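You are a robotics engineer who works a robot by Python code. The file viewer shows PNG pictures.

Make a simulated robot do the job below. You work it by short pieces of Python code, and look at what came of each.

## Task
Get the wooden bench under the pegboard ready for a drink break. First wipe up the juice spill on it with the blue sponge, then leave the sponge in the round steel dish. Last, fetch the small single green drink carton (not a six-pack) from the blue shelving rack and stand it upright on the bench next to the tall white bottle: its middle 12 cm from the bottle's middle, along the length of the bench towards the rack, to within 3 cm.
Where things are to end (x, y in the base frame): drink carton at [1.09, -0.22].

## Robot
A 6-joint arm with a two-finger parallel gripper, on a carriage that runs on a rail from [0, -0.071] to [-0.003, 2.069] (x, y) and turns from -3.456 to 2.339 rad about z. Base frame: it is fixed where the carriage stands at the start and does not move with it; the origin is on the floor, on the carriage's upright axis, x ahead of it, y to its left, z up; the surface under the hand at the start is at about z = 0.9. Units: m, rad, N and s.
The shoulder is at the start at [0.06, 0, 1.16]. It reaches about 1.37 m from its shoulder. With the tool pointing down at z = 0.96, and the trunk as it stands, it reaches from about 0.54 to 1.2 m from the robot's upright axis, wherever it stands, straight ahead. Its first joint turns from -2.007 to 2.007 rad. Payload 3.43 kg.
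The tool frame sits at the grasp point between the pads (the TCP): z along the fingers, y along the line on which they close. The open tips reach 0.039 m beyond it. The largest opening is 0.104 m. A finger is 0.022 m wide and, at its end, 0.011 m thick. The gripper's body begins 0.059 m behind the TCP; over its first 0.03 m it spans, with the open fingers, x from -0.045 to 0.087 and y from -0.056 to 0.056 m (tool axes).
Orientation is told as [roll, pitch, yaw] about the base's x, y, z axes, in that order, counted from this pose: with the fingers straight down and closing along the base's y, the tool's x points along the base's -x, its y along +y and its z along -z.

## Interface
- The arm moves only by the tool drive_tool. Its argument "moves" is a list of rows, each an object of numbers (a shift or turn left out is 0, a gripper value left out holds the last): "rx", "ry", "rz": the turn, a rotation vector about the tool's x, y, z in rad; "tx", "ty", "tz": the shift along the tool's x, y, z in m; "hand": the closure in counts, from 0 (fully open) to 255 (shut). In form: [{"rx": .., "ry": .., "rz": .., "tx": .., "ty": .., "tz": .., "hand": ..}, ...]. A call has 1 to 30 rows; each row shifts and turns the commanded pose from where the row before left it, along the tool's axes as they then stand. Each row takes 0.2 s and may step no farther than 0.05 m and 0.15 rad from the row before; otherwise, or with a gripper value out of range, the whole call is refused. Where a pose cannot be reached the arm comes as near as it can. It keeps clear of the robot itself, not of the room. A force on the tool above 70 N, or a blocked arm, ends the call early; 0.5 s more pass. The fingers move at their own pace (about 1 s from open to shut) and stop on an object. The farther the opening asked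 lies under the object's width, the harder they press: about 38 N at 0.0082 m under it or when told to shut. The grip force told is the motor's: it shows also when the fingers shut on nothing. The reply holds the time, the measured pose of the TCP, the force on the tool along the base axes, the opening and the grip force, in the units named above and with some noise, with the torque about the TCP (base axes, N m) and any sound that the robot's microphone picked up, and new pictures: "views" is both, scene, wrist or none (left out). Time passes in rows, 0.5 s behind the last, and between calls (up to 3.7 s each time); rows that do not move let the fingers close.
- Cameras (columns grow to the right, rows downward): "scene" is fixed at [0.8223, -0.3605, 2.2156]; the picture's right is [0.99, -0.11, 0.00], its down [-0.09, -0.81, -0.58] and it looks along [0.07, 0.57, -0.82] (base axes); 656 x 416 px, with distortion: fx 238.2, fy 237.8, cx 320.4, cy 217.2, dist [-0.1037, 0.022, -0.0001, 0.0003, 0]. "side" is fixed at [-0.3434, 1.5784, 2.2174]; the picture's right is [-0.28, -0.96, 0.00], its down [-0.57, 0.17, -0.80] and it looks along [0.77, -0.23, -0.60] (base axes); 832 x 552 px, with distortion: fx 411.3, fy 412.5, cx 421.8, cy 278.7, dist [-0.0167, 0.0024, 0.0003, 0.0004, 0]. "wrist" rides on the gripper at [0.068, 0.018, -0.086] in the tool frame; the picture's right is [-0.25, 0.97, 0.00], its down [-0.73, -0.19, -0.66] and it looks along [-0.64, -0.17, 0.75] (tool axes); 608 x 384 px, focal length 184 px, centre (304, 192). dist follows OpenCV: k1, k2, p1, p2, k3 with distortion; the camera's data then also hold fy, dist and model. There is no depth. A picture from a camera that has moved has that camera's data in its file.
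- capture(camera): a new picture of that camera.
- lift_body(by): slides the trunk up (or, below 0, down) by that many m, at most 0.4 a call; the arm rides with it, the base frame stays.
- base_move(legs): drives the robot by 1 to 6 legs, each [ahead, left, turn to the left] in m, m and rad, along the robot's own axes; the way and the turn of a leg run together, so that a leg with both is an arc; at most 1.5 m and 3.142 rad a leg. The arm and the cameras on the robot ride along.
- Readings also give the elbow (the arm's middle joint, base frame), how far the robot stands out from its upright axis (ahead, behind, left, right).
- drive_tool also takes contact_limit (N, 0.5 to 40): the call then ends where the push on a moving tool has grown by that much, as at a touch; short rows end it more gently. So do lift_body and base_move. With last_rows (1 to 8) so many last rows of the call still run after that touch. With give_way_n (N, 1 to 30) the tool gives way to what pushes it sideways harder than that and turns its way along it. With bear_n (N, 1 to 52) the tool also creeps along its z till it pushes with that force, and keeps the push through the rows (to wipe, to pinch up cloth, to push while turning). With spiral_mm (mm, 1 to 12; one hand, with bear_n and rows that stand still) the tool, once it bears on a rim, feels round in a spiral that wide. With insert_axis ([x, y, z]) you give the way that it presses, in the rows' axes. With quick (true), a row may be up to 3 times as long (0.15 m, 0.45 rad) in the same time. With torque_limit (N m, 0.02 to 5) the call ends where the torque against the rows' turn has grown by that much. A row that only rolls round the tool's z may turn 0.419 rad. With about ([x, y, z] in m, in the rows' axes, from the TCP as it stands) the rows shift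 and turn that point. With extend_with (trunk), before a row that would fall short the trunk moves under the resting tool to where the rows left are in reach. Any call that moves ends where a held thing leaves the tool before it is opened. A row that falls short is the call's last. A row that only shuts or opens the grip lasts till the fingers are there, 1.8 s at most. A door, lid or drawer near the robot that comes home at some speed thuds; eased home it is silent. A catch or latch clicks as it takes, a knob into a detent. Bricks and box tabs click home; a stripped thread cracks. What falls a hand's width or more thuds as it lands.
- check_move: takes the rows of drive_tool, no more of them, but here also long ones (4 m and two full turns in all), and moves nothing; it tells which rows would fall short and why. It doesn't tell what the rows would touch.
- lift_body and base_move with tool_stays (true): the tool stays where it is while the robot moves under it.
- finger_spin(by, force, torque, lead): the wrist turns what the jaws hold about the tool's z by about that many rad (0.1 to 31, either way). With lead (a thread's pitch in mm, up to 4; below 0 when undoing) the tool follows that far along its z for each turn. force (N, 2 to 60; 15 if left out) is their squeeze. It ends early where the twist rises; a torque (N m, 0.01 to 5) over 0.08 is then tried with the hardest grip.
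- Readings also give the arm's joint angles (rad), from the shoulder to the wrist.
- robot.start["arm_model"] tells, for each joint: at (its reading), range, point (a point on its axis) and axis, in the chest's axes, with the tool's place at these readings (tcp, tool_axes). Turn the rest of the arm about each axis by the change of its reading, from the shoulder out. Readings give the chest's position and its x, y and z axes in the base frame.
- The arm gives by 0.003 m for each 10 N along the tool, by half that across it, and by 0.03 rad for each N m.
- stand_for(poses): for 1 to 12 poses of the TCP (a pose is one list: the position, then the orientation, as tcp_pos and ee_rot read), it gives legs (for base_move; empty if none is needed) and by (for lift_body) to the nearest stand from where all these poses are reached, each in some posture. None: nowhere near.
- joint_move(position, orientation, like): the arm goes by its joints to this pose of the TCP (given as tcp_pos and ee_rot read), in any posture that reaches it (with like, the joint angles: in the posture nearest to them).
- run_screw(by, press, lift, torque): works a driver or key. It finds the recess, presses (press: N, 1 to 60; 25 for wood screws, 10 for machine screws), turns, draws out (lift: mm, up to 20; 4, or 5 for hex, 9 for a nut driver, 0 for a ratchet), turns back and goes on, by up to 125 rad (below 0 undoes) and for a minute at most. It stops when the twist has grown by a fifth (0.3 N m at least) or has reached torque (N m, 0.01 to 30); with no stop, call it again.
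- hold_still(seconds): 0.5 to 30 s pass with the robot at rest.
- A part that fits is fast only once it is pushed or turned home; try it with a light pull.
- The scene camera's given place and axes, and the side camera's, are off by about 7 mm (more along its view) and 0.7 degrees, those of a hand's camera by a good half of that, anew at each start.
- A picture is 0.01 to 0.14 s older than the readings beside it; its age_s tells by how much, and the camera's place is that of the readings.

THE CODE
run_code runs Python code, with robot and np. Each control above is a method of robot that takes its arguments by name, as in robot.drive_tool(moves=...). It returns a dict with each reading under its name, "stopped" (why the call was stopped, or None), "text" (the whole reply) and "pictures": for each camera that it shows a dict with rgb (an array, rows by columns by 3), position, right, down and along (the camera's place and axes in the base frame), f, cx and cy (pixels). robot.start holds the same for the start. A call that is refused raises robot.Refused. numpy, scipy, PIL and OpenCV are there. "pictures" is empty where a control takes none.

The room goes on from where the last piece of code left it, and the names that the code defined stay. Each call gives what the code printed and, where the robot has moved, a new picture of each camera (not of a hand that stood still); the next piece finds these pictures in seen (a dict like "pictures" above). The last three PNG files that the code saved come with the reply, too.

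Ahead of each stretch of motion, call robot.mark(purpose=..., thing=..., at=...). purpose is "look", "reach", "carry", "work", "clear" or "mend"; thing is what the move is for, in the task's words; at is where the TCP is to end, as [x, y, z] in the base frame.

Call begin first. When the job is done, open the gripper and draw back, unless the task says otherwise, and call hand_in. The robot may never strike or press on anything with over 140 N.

Request:
begin()

```text
The code runs in /workdir/runs/start0.
clock: 0.0
tcp_pos: [0.9839, -0.0996, 1.126]
ee_rot: [-0.001, 0.0, 0.002]
ft_force: [-0.1, 0.5, 0.1]
moment: [0.0, -0.04, -0.01]
width: 0.1041
finger_force: 0.1
joint angles: [0.108, 0.829, 0.0, 1.415, 0.0, 0.897, -0.108]
elbow: [0.5955, -0.0572, 1.5925]
trunk travel left (down, up): [-0.775, 0.215]
robot x, y, heading: [-0.0004, 0.0039, -0.0]
stands out: [1.045, 0.29, 2.299, 0.301]
chest position: [0.0003, 0.0008, 1.1594]
chest axes: [[1.0, 0.0, 0.0], [0.0, 1.0, 0.0], [0.0, 0.0, 1.0]]
at 0 s; pictures: scene, wrist, side
```

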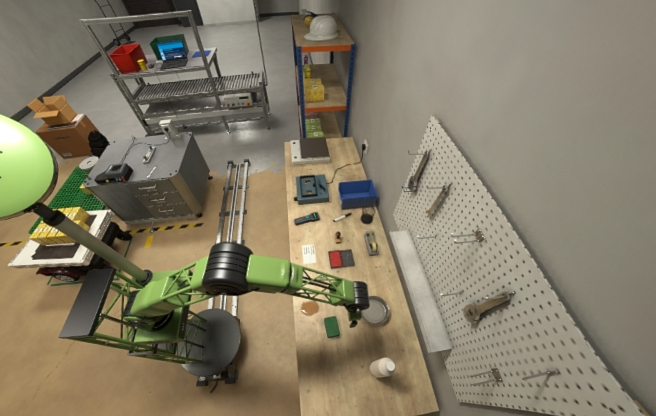

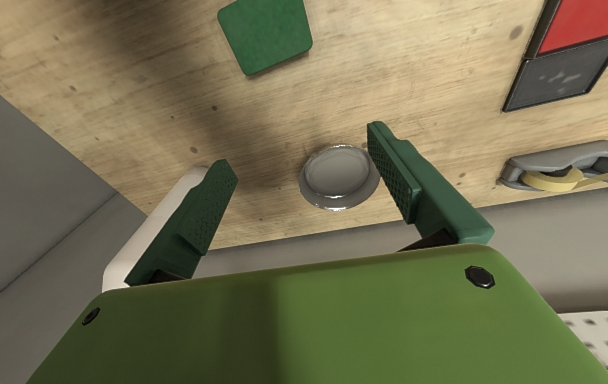

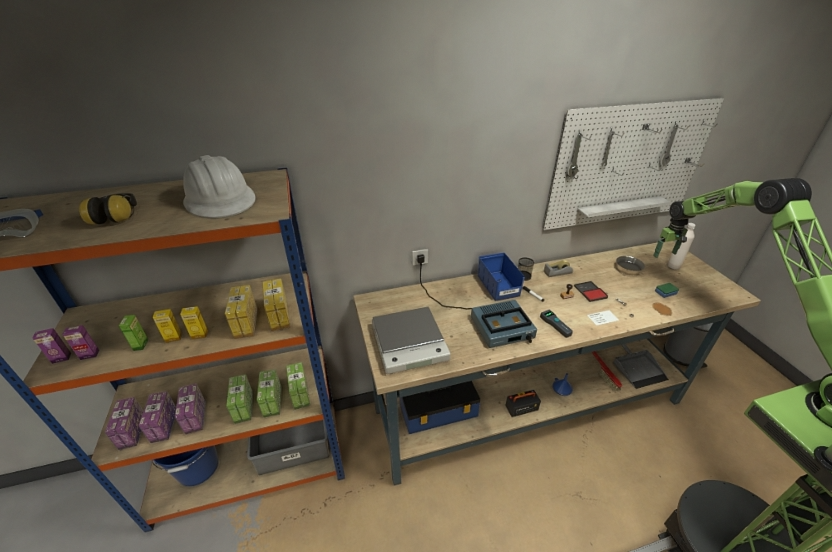

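```python
import numpy as np, cv2, json
from PIL import Image
st=robot.start
print(st.keys())
for k,v in st.items():
    if k not in('pictures','text'): print(k,v)
for n,p in st['pictures'].items():
    print(n,{k:v for k,v in p.items() if k!='rgb'})
def crop(p,box,s,fn):
    im=Image.fromarray(p['rgb'].astype(np.uint8)).crop(box)
    im=im.resize((im.width*s,im.height*s),Image.BICUBIC); im.save(fn)
P=st['pictures']
crop(P['scene'],(280,230,450,416),6,'a.png')
crop(P['side'],(570,200,770,350),6,'b.png')
crop(P['side'],(20,260,330,480),4,'c.png')
```

```text
dict_keys(['stopped', 'text', 'clock', 'tcp_pos', 'ee_rot', 'ft_force', 'moment', 'width', 'finger_force', 'joint angles', 'elbow', 'trunk travel left (down, up)', 'robot x, y, heading', 'stands out', 'chest position', 'chest axes', 'pictures', 'arm_model'])
stopped None
clock 0.0
tcp_pos [0.9839, -0.0996, 1.126]
ee_rot [-0.001, 0.0, 0.002]
ft_force [-0.1, 0.5, 0.1]
moment [0.0, -0.04, -0.01]
width 0.1041
finger_force 0.1
joint angles [0.108, 0.829, 0.0, 1.415, 0.0, 0.897, -0.108]
elbow [0.5955, -0.0572, 1.5925]
trunk travel left (down, up) [-0.775, 0.215]
robot x, y, heading [-0.0004, 0.0039, -0.0]
stands out [1.045, 0.29, 2.299, 0.301]
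chest position [0.0003, 0.0008, 1.1594]
chest axes [[1.0, 0.0, 0.0], [0.0, 1.0, 0.0], [0.0, 0.0, 1.0]]
arm_model {'at': [0.10804, 0.82955, 0.0, 1.41459, 0.0, 0.89727, -0.10804], 'range': [[-1.95477, 1.95477], [-0.31416, 2.70526], [0.0, 0.0], [0.03491, 2.56563], [-2.86234, 2.86234], [-2.00713, 2.00713], [-3.00197, 3.00197]], 'point': [[0.06, 0.0, -0.1], [0.06, 0.0, 0.0], [0.2118, -0.0165, 0.1398], [0.5971, -0.0583, 0.4317], [0.7403, -0.0738, 0.3762], [0.9834, -0.1001, 0.1811], [0.9834, -0.1001, 0.1111]], 'axis': [[0.0, 0.0, -1.0], [0.1078, 0.9942, 0.0], [0.0, 0.0, 0.0], [0.1078, 0.9942, 0.0], [0.7772, -0.0843, -0.6236], [0.1078, 0.9942, 0.0], [0.0001, -0.0001, -1.0]], 'slides': [False, False, False, False, False, False, False], 'tcp': [0.9834, -0.1002, -0.0334], 'tool_axes': [[-1.0, -0.0001, -0.0001], [-0.0001, 1.0, -0.0001], [0.0001, -0.0001, -1.0]]}
scene {'position': array([ 0.8223, -0.3605,  2.2156]), 'right': array([ 0.9934, -0.1143,  0.    ]), 'down': array([-0.0935, -0.8127, -0.5751]), 'along': array([ 0.0657,  0.5714, -0.8181]), 'f': 238.2, 'cx': 320.4, 'cy': 217.2, 'fy': 237.8, 'dist': array([-1.037e-01,  2.200e-02, -1.000e-04,  3.000e-04,  0.000e+00]), 'model': 'radial', 'age_s': 0.12}
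wrist {'position': array([ 0.9161, -0.0816,  1.2144]), 'right': array([2.530e-01, 9.674e-01, 4.000e-04]), 'down': array([ 0.7301, -0.1912,  0.656 ]), 'along': array([ 0.6347, -0.1657, -0.7547]), 'f': 183.9, 'cx': 304.0, 'cy': 192.0, 'age_s': 0.112}
side {'position': array([-0.3434,  1.5784,  2.2174]), 'right': array([-0.2826, -0.9592,  0.    ]), 'down': array([-0.573 ,  0.1688, -0.802 ]), 'along': array([ 0.7693, -0.2266, -0.5973]), 'f': 411.3, 'cx': 421.8, 'cy': 278.7, 'fy': 412.5, 'dist': array([-0.0167,  0.0024,  0.0003,  0.0004,  0.    ]), 'model': 'radial', 'age_s': 0.121}
at 0 s; pictures: a.png, b.png, c.png
```

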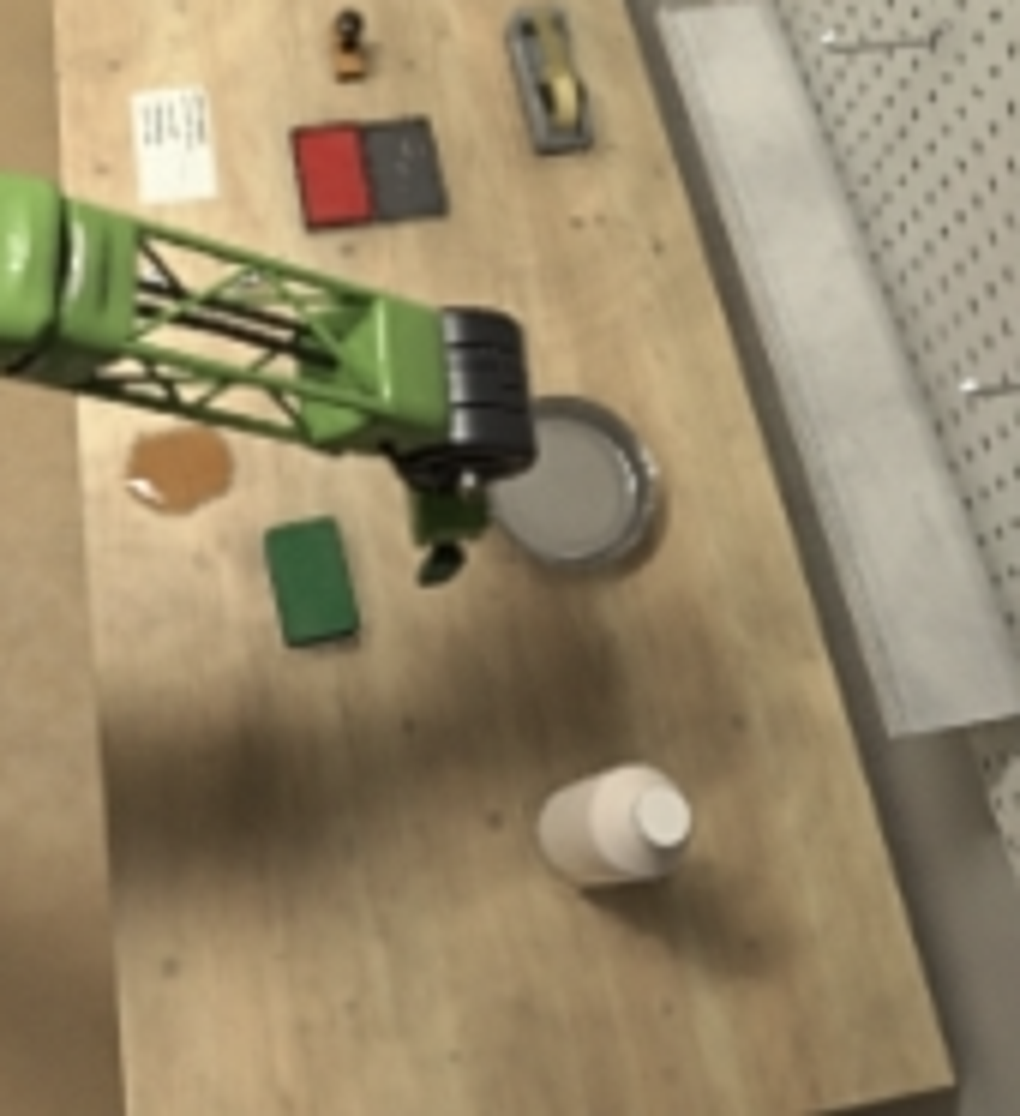

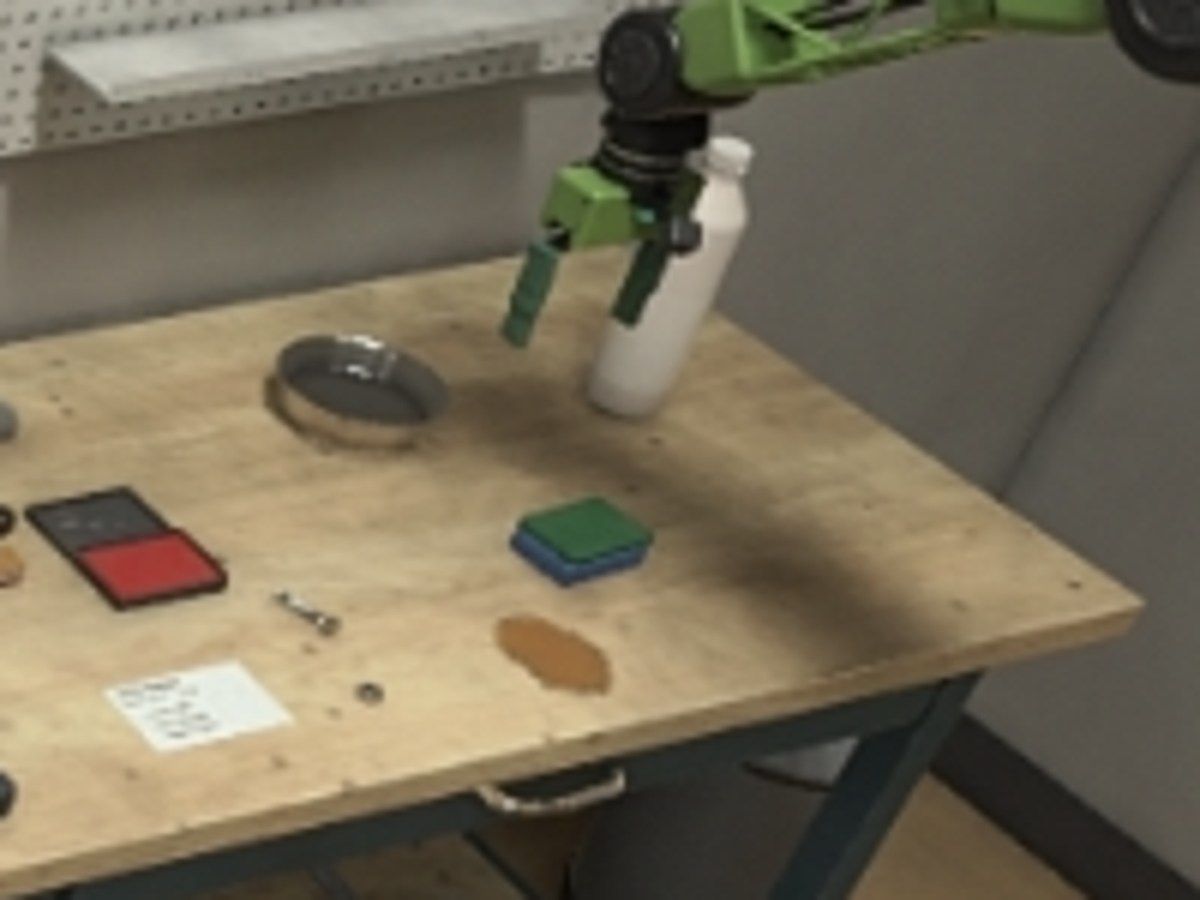

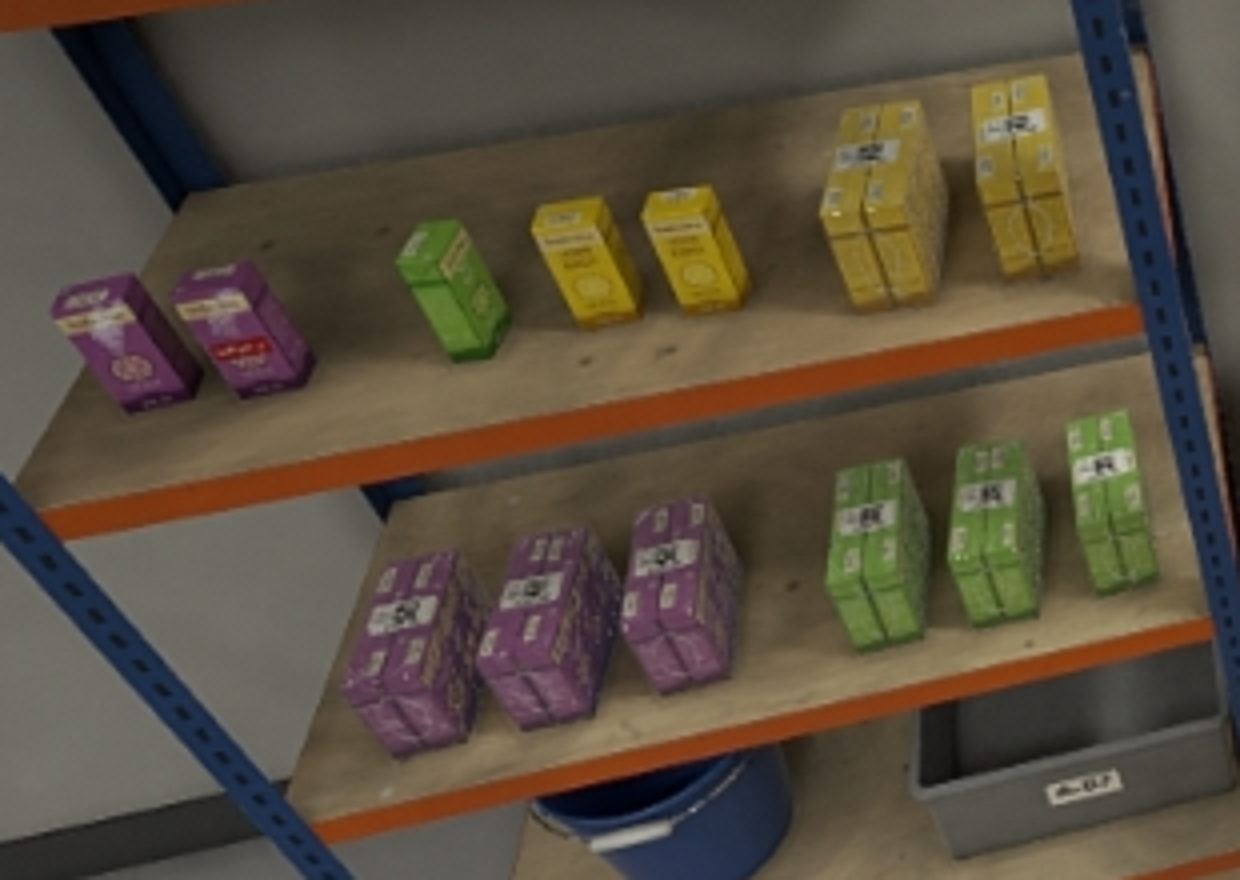

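```python
from scipy.spatial.transform import Rotation as Rot
def camK(p):
    return np.array([[p['f'],0,p['cx']],[0,p.get('fy',p['f']),p['cy']],[0,0,1.]]), np.array(p.get('dist',np.zeros(5)),float)
def camR(p):
    M=np.array([p['right'],p['down'],p['along']]).T
    U,_,V=np.linalg.svd(M); return U@V
def ray(p,uv):
    K,D=camK(p)
    x=cv2.undistortPointsIter(np.array([[uv]],float),K,D,None,None,(3,100,1e-10))[0,0]
    d=camR(p)@np.array([x[0],x[1],1]); return np.array(p['position']),d/np.linalg.norm(d)
def onz(p,uv,z):
    o,d=ray(p,uv); return o+d*(z-o[2])/d[2]
def proj(p,X):
    K,D=camK(p); X=np.atleast_2d(X).astype(float)
    Xc=(X-p['position'])@camR(p)
    return cv2.projectPoints(Xc,np.zeros(3),np.zeros(3),K,D)[0][:,0]
def tri(*obs):
    A=np.zeros((3,3));b=np.zeros(3);rs=[]
    for p,uv in obs:
        o,d=ray(p,uv);M=np.eye(3)-np.outer(d,d);A+=M;b+=M@o;rs.append((o,M))
    X=np.linalg.solve(A,b); return X,[round(float(np.linalg.norm(M@(X-o))),4) for o,M in rs]
def avgcap(cam,n=6):
    ps=[robot.capture(camera=cam)['pictures'][cam] for i in range(n)]
    p=dict(ps[0]); p['rgb']=np.mean([q['rgb'].astype(float) for q in ps],0); return p
def gcrop(p,box,s,fn,step=10,pts=None,gain=1):
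    # pixel centres: (u,v)->((u-x0+.5)*s,...)
    im=np.clip(p['rgb'].astype(float)*gain,0,255).astype(np.uint8)[box[1]:box[3],box[0]:box[2]]
    im=cv2.resize(im,None,fx=s,fy=s,interpolation=cv2.INTER_CUBIC)
    im=np.ascontiguousarray(im)
    for u in range((box[0]//step+1)*step,box[2],step):
        x=int((u-box[0]+.5)*s); cv2.line(im,(x,0),(x,10),(255,255,0),1); cv2.putText(im,str(u),(x-12,22),0,0.4,(255,255,0),1)
    for v in range((box[1]//step+1)*step,box[3],step):
        y=int((v-box[1]+.5)*s); cv2.line(im,(0,y),(10,y),(255,255,0),1); cv2.putText(im,str(v),(12,y+4),0,0.4,(255,255,0),1)
    if pts is not None:
        for q in pts: cv2.circle(im,(int((q[0]-box[0]+.5)*s),int((q[1]-box[1]+.5)*s)),3,(255,0,255),-1)
    Image.fromarray(im).save(fn)
r=robot.capture(camera='scene'); print(r['text'], r.keys())
S0=avgcap('scene'); D0=avgcap('side'); W0=avgcap('wrist')
gcrop(S0,(290,285,400,385),10,'a.png')
gcrop(D0,(610,240,710,325),12,'b.png')
gcrop(W0,(190,0,400,230),5,'c.png')
```

```text
taken dict_keys(['stopped', 'text', 'taken', 'pictures'])
at 0 s; pictures: a.png, b.png, c.png
```

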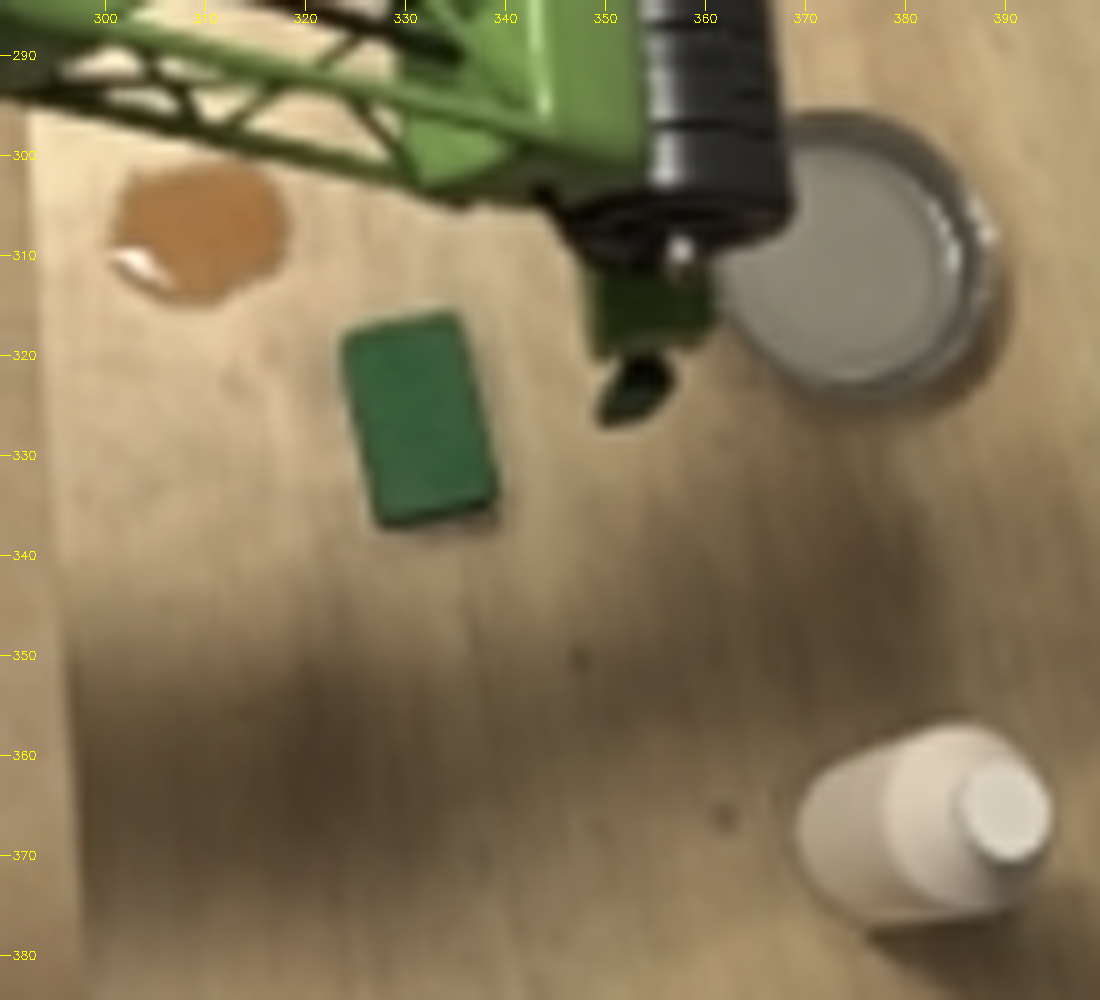

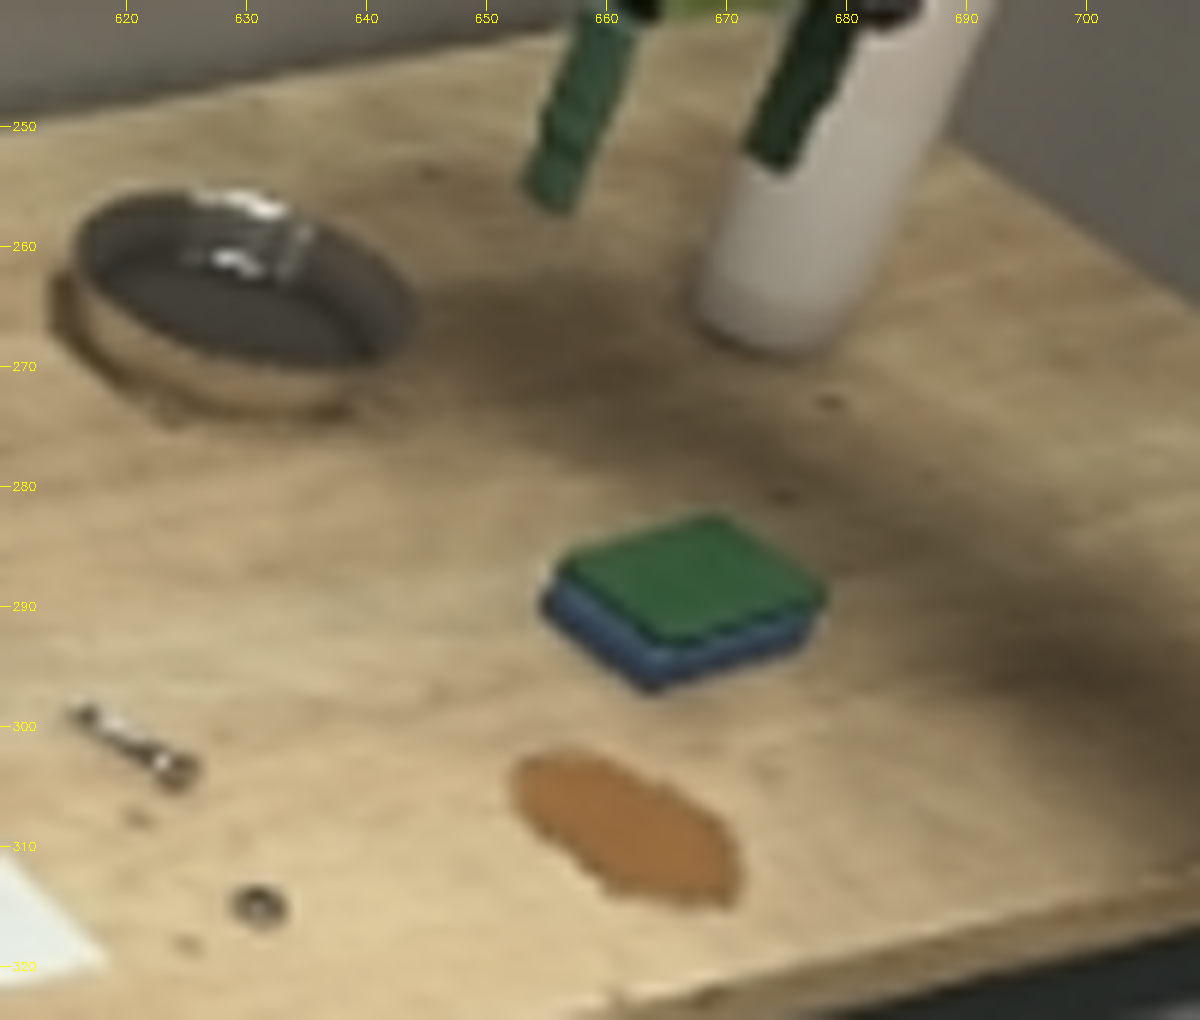

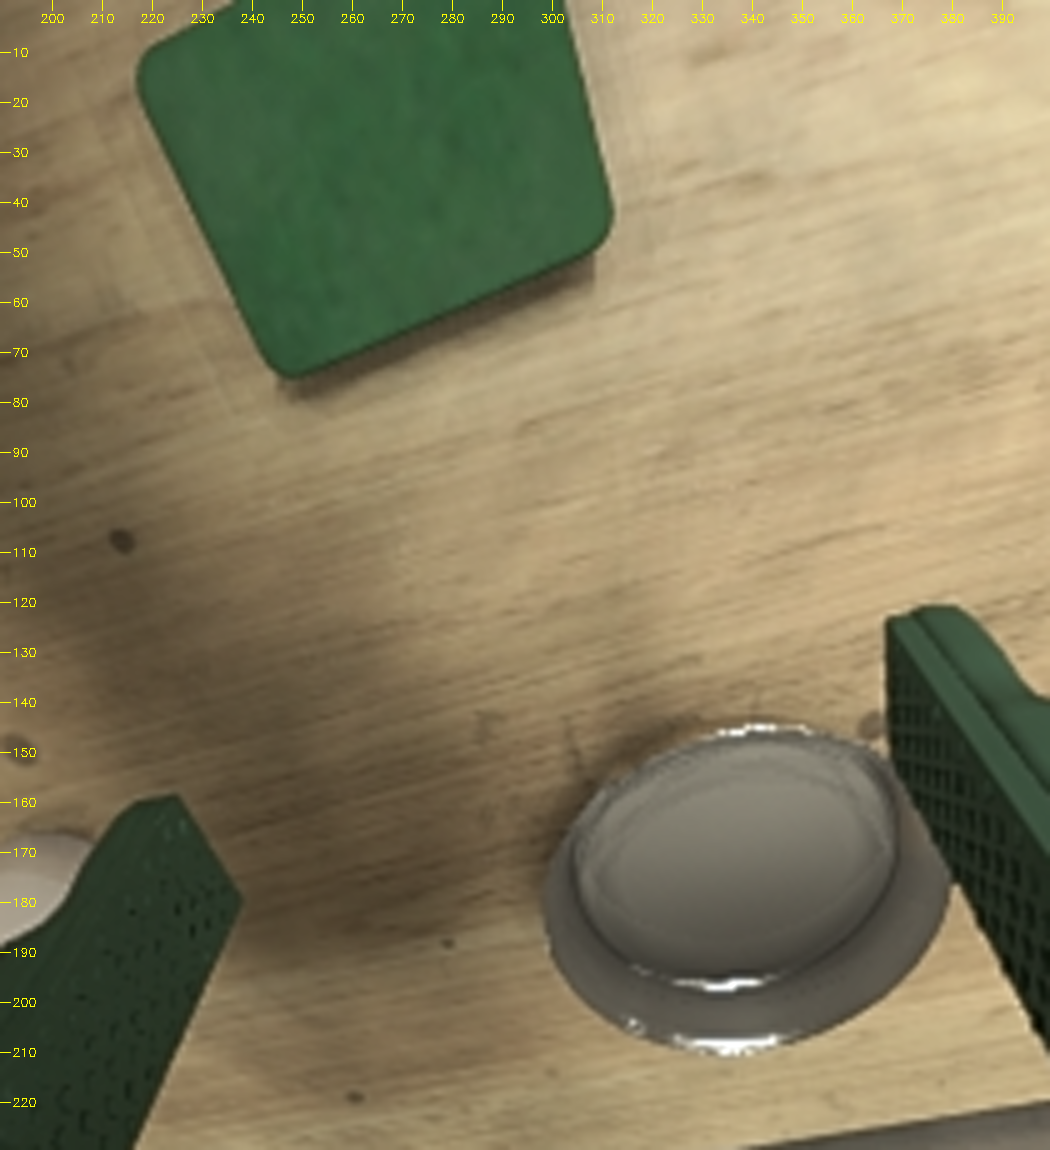

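```python
np.set_printoptions(precision=4,suppress=True)
for nm,s,d,w in [('knotA',(347.5,350.5),(674.75,280.9),(213.7,107.7)),('knotB',(362,366.2),(678.7,273.1),(192.5,149.5)),
  ('sp--',(327.3,337.5),(678.9,289.1),(215.1,11.9)),('sp+-',(339.5,334.5),(668.8,282),(245.1,77.1)),('sp++',(335.3,315.3),(655.6,286.4),(313.5,47.1))]:
    print(nm,'all',tri((S0,s),(D0,d),(W0,w)),'SD',tri((S0,s),(D0,d)))
    z=0.9 if 'knot' in nm else 0.93
    print('   ',onz(S0,s,z),onz(D0,d,z),onz(W0,w,z))
print('sp-+',onz(S0,(323.5,317.8),.93),onz(D0,(665.2,293.25),.93))
print('spill',tri((S0,(309.3,307.5)),(D0,(661.7,308.7))), onz(S0,(309.3,307.5),.9),onz(D0,(661.7,308.7),.9))
print('dish rim',tri((S0,(374.5,310.3)),(D0,(629.7,262.8))))
print('bottle cap',onz(S0,(390.2,365.4),1.15), onz(D0,(673.5,265),.9))
print('fingers',proj(D0,[[.9839,-.0996+.057,1.126-.039],[.9839,-.0996-.057,1.126-.039]]),proj(S0,[[.9839,-.0996-.057,1.126-.039]]),proj(W0,[[.9839-.011,-.0996+.052,1.126-.039],[.9839-.011,-.0996-.052,1.126-.039],[.9839+.011,-.0996-.052,1.126-.039]]))
gcrop(S0,(280,0,380,170),7,'a.png',gain=1.2)
gcrop(D0,(100,295,200,360),12,'b.png',gain=1.5)
gcrop(D0,(0,140,420,552),3,'c.png',step=20,gain=1.4)
```

```text
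knotA all (array([ 0.9751, -0.258 ,  0.8719]), [0.0035, 0.0067, 0.0035]) SD (array([ 0.9765, -0.2569,  0.8703]), [0.005, 0.005])
    [ 0.9689 -0.2618  0.9   ] [ 0.9522 -0.2148  0.9   ] [ 0.9685 -0.2463  0.9   ]
knotB all (array([ 1.0338, -0.3406,  0.8715]), [0.0026, 0.0072, 0.007]) SD (array([ 1.0349, -0.3382,  0.8666]), [0.0034, 0.0034])
    [ 1.0268 -0.3404  0.9   ] [ 1.0042 -0.2898  0.9   ] [ 1.0245 -0.3272  0.9   ]
sp-- all (array([ 0.8777, -0.1827,  0.9026]), [0.0066, 0.0088, 0.007]) SD (array([ 0.8827, -0.1855,  0.8992]), [0.0064, 0.0064])
    [ 0.8759 -0.1929  0.93  ] [ 0.8599 -0.142   0.93  ] [ 0.8749 -0.1724  0.93  ]
sp+- all (array([ 0.9449, -0.1779,  0.9007]), [0.0058, 0.0076, 0.0026]) SD (array([ 0.9466, -0.1786,  0.9002]), [0.0066, 0.0066])
    [ 0.9383 -0.1862  0.93  ] [ 0.9238 -0.1367  0.93  ] [ 0.9399 -0.1685  0.93  ]
sp++ all (array([ 0.9353, -0.078 ,  0.902 ]), [0.0066, 0.0036, 0.0051]) SD (array([ 0.9372, -0.0819,  0.9002]), [0.0042, 0.0042])
    [ 0.9311 -0.0904  0.93  ] [ 0.9124 -0.0431  0.93  ] [ 0.9323 -0.0738  0.93  ]
sp-+ [ 0.8688 -0.0958  0.93  ] [ 0.8521 -0.0494  0.93  ]
spill (array([ 0.8044, -0.0171,  0.8715]), [0.0055, 0.0055]) [ 0.8003 -0.0273  0.9   ] [0.7852 0.0187 0.9   ]
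dish rim (array([ 1.1485, -0.0843,  0.9098]), [0.0043, 0.0043])
bottle cap [ 1.099  -0.3569  1.15  ] [ 1.0761 -0.3209  0.9   ]
fingers [[655.8667 253.3651]
 [674.2023 249.928 ]] [[350.8762 320.9408]] [[372.5997 121.3791]
 [235.7119 155.272 ]
 [248.2444 177.2456]]
at 0 s; pictures: a.png, b.png, c.png
```

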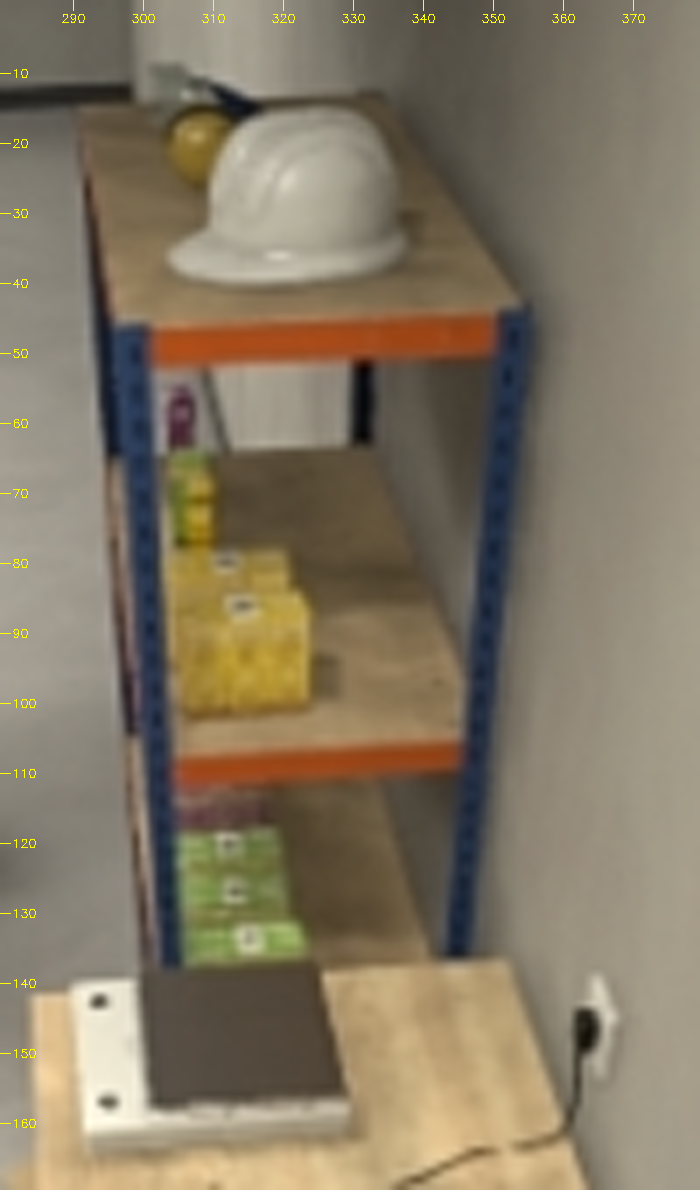

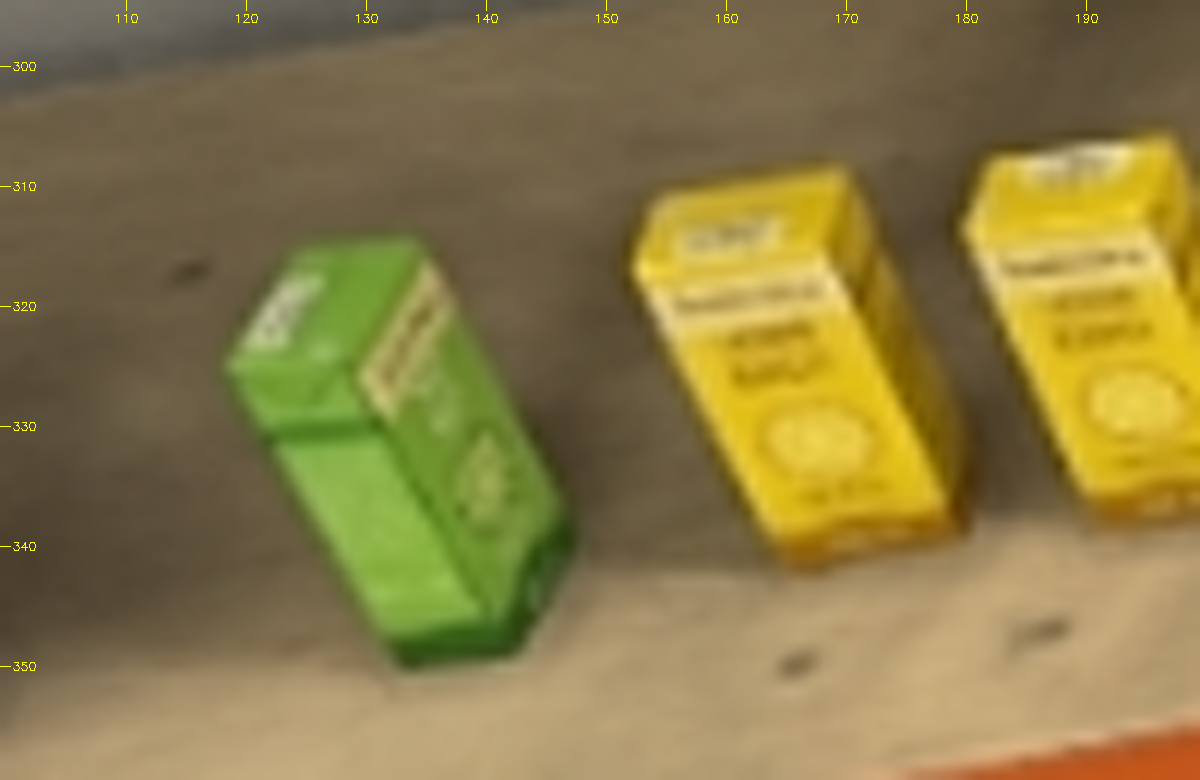

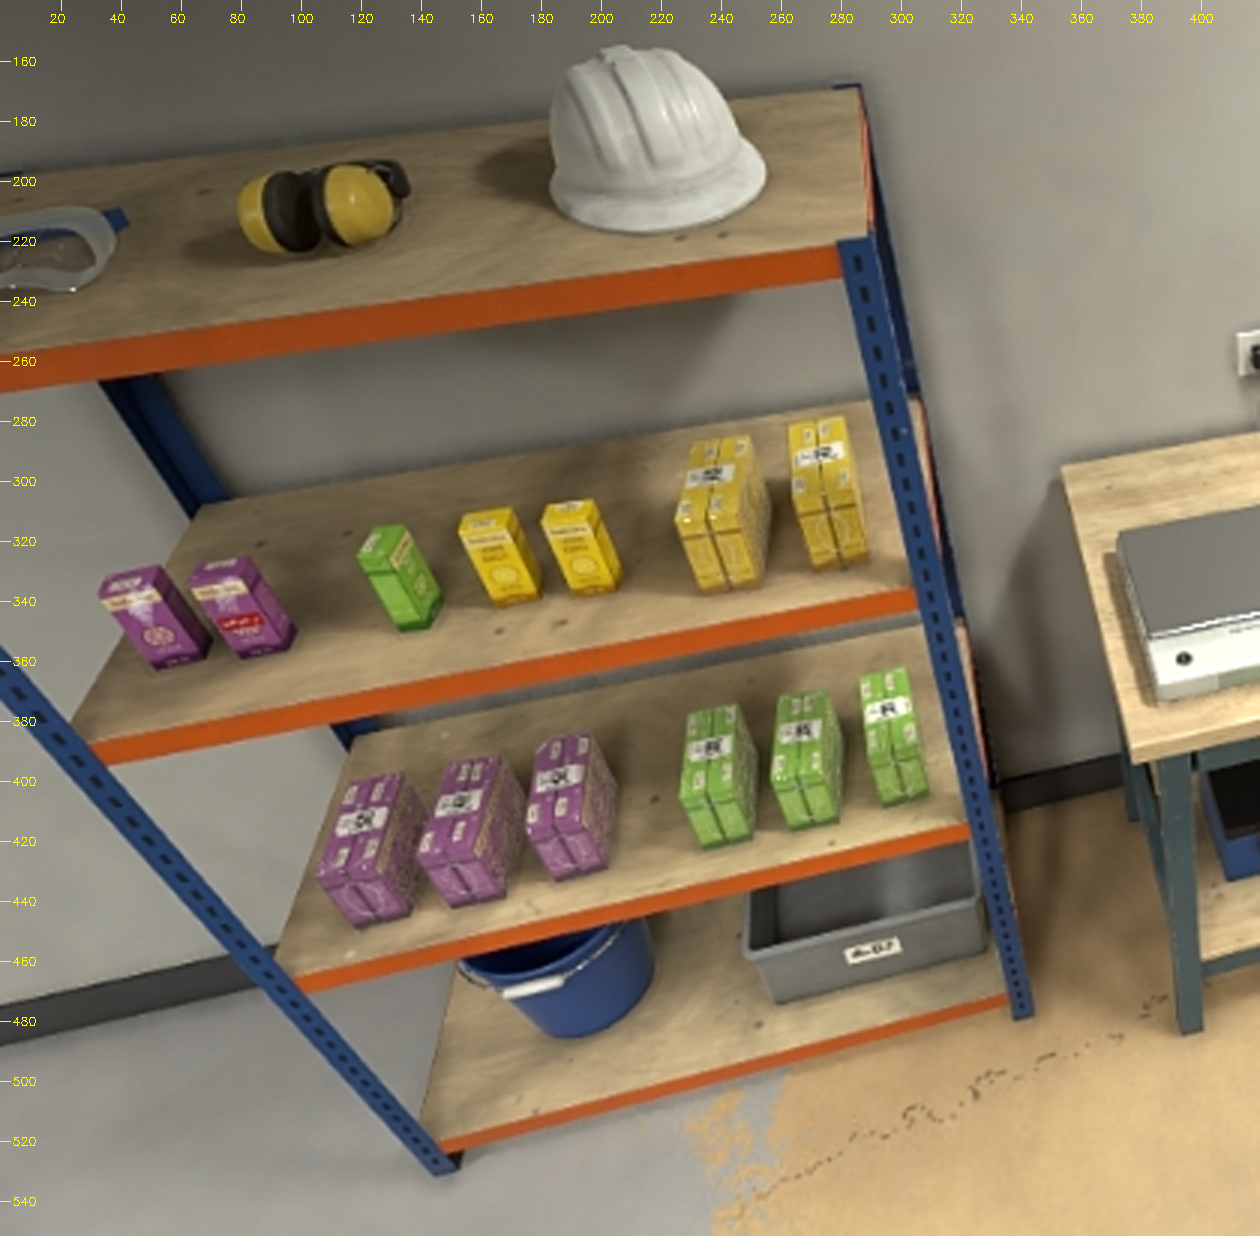

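```python
gcrop(S0,(280,130,420,280),8,'a.png')
gcrop(D0,(345,240,625,400),5,'b.png',gain=1.1)
gcrop(W0,(380,0,608,250),5,'c.png')
```

```text
at 0 s; pictures: a.png, b.png, c.png
```

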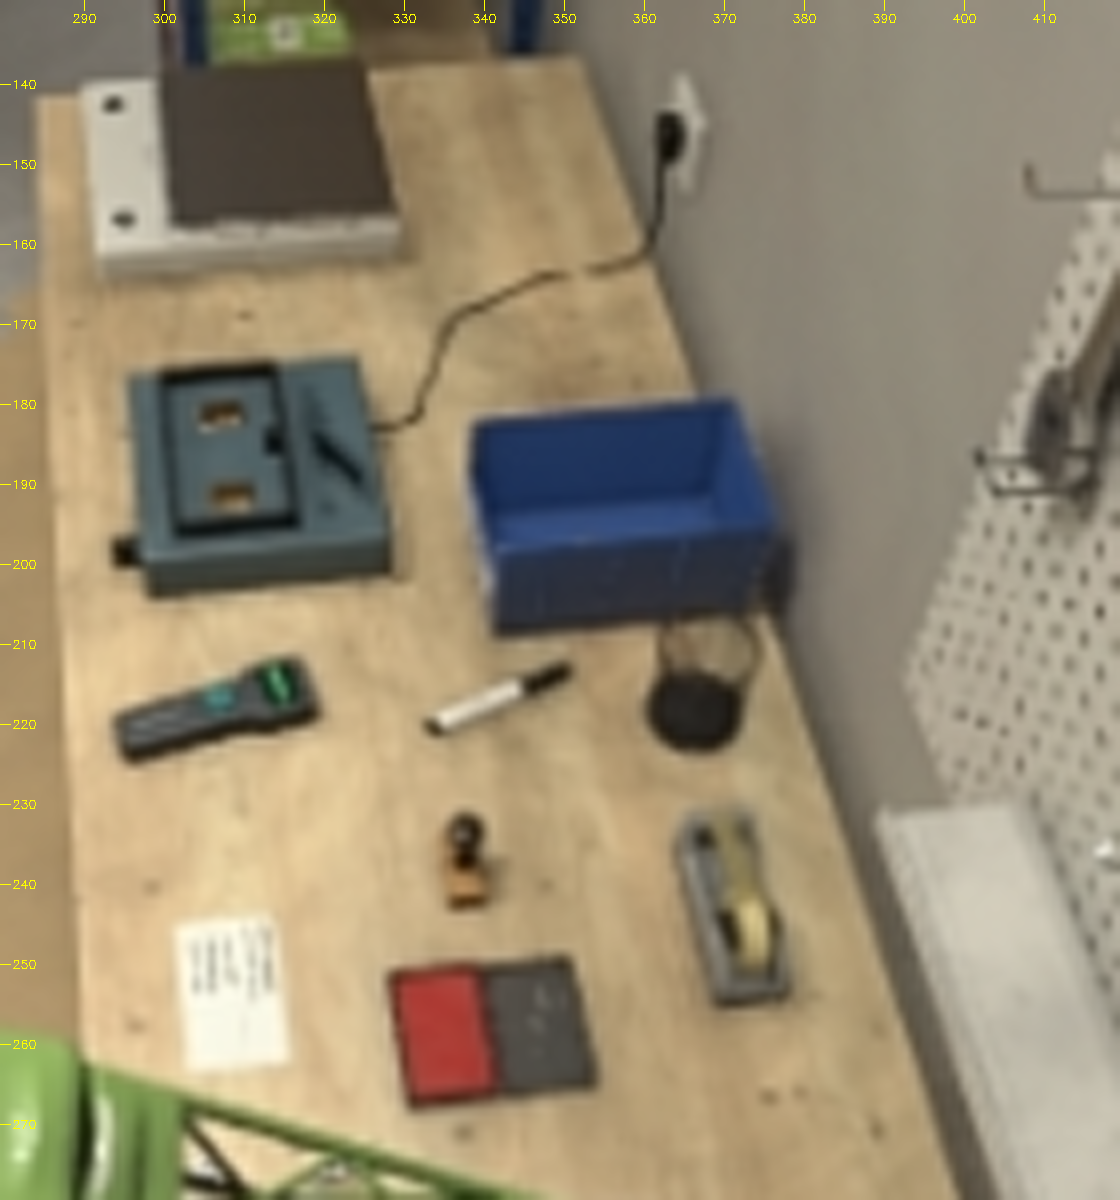

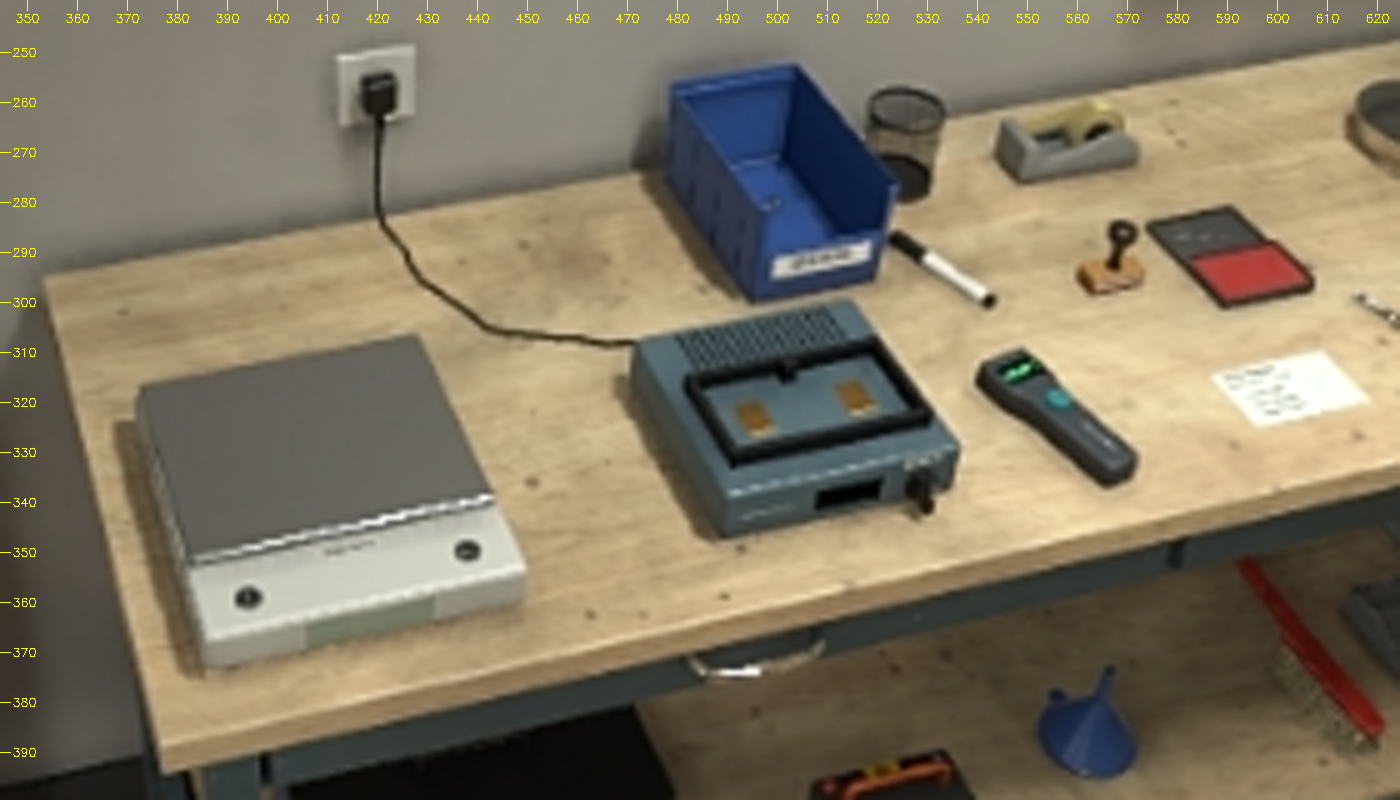

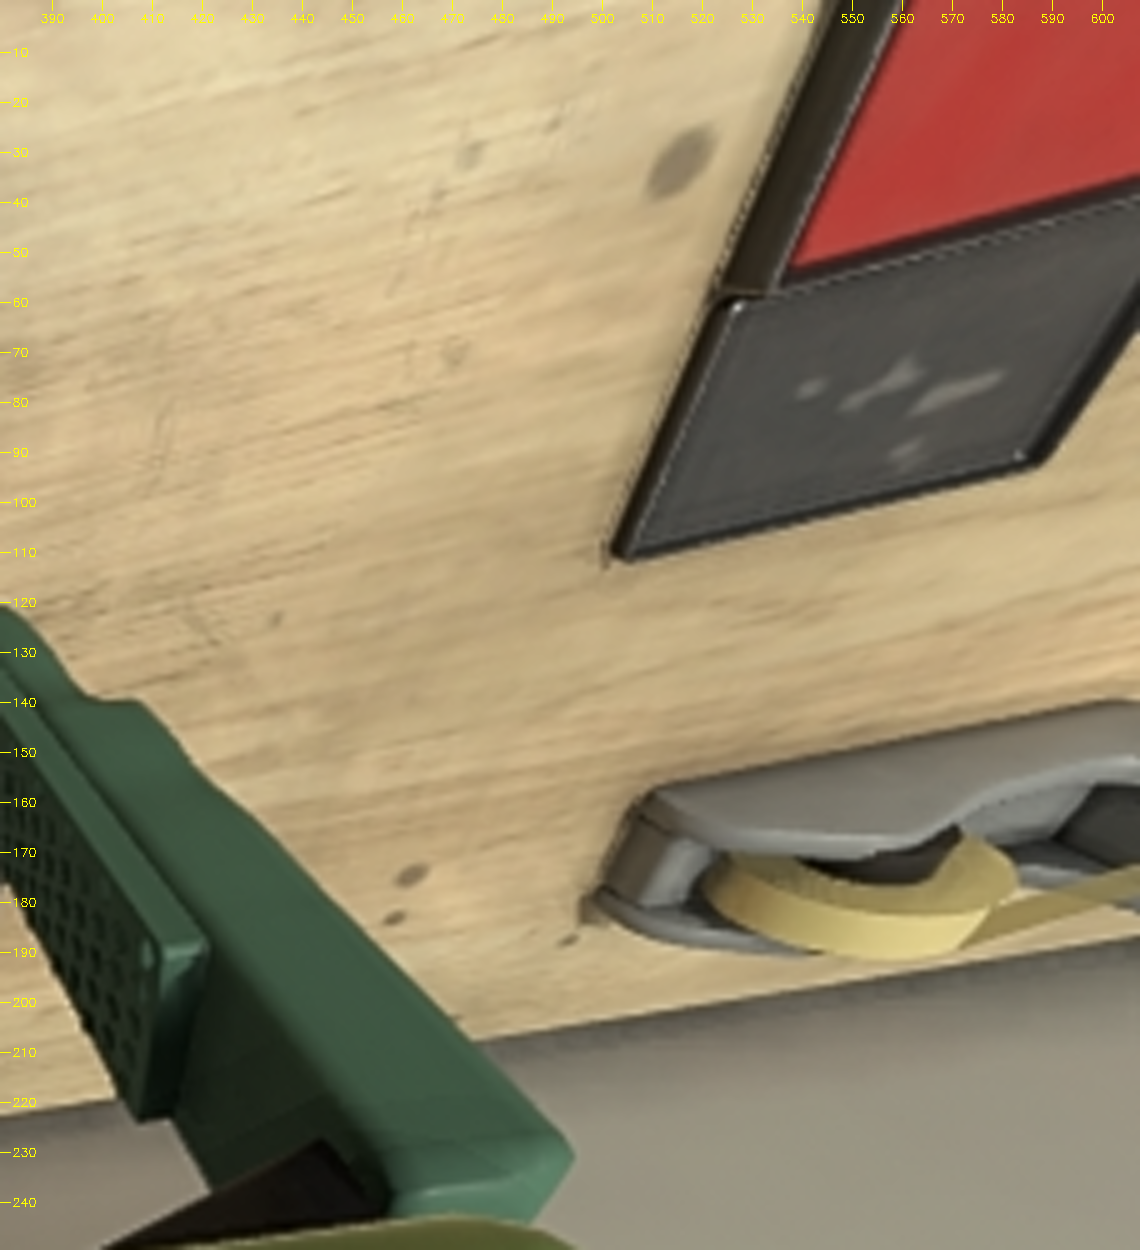

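```python
gcrop(S0,(280,280,460,416),7,'a.png',gain=1.2)
gcrop(D0,(640,190,770,320),9,'b.png',gain=1.3)
gcrop(W0,(0,0,608,384),2,'c.png',step=20,gain=1.3)
```

```text
at 0 s; pictures: a.png, b.png, c.png
```

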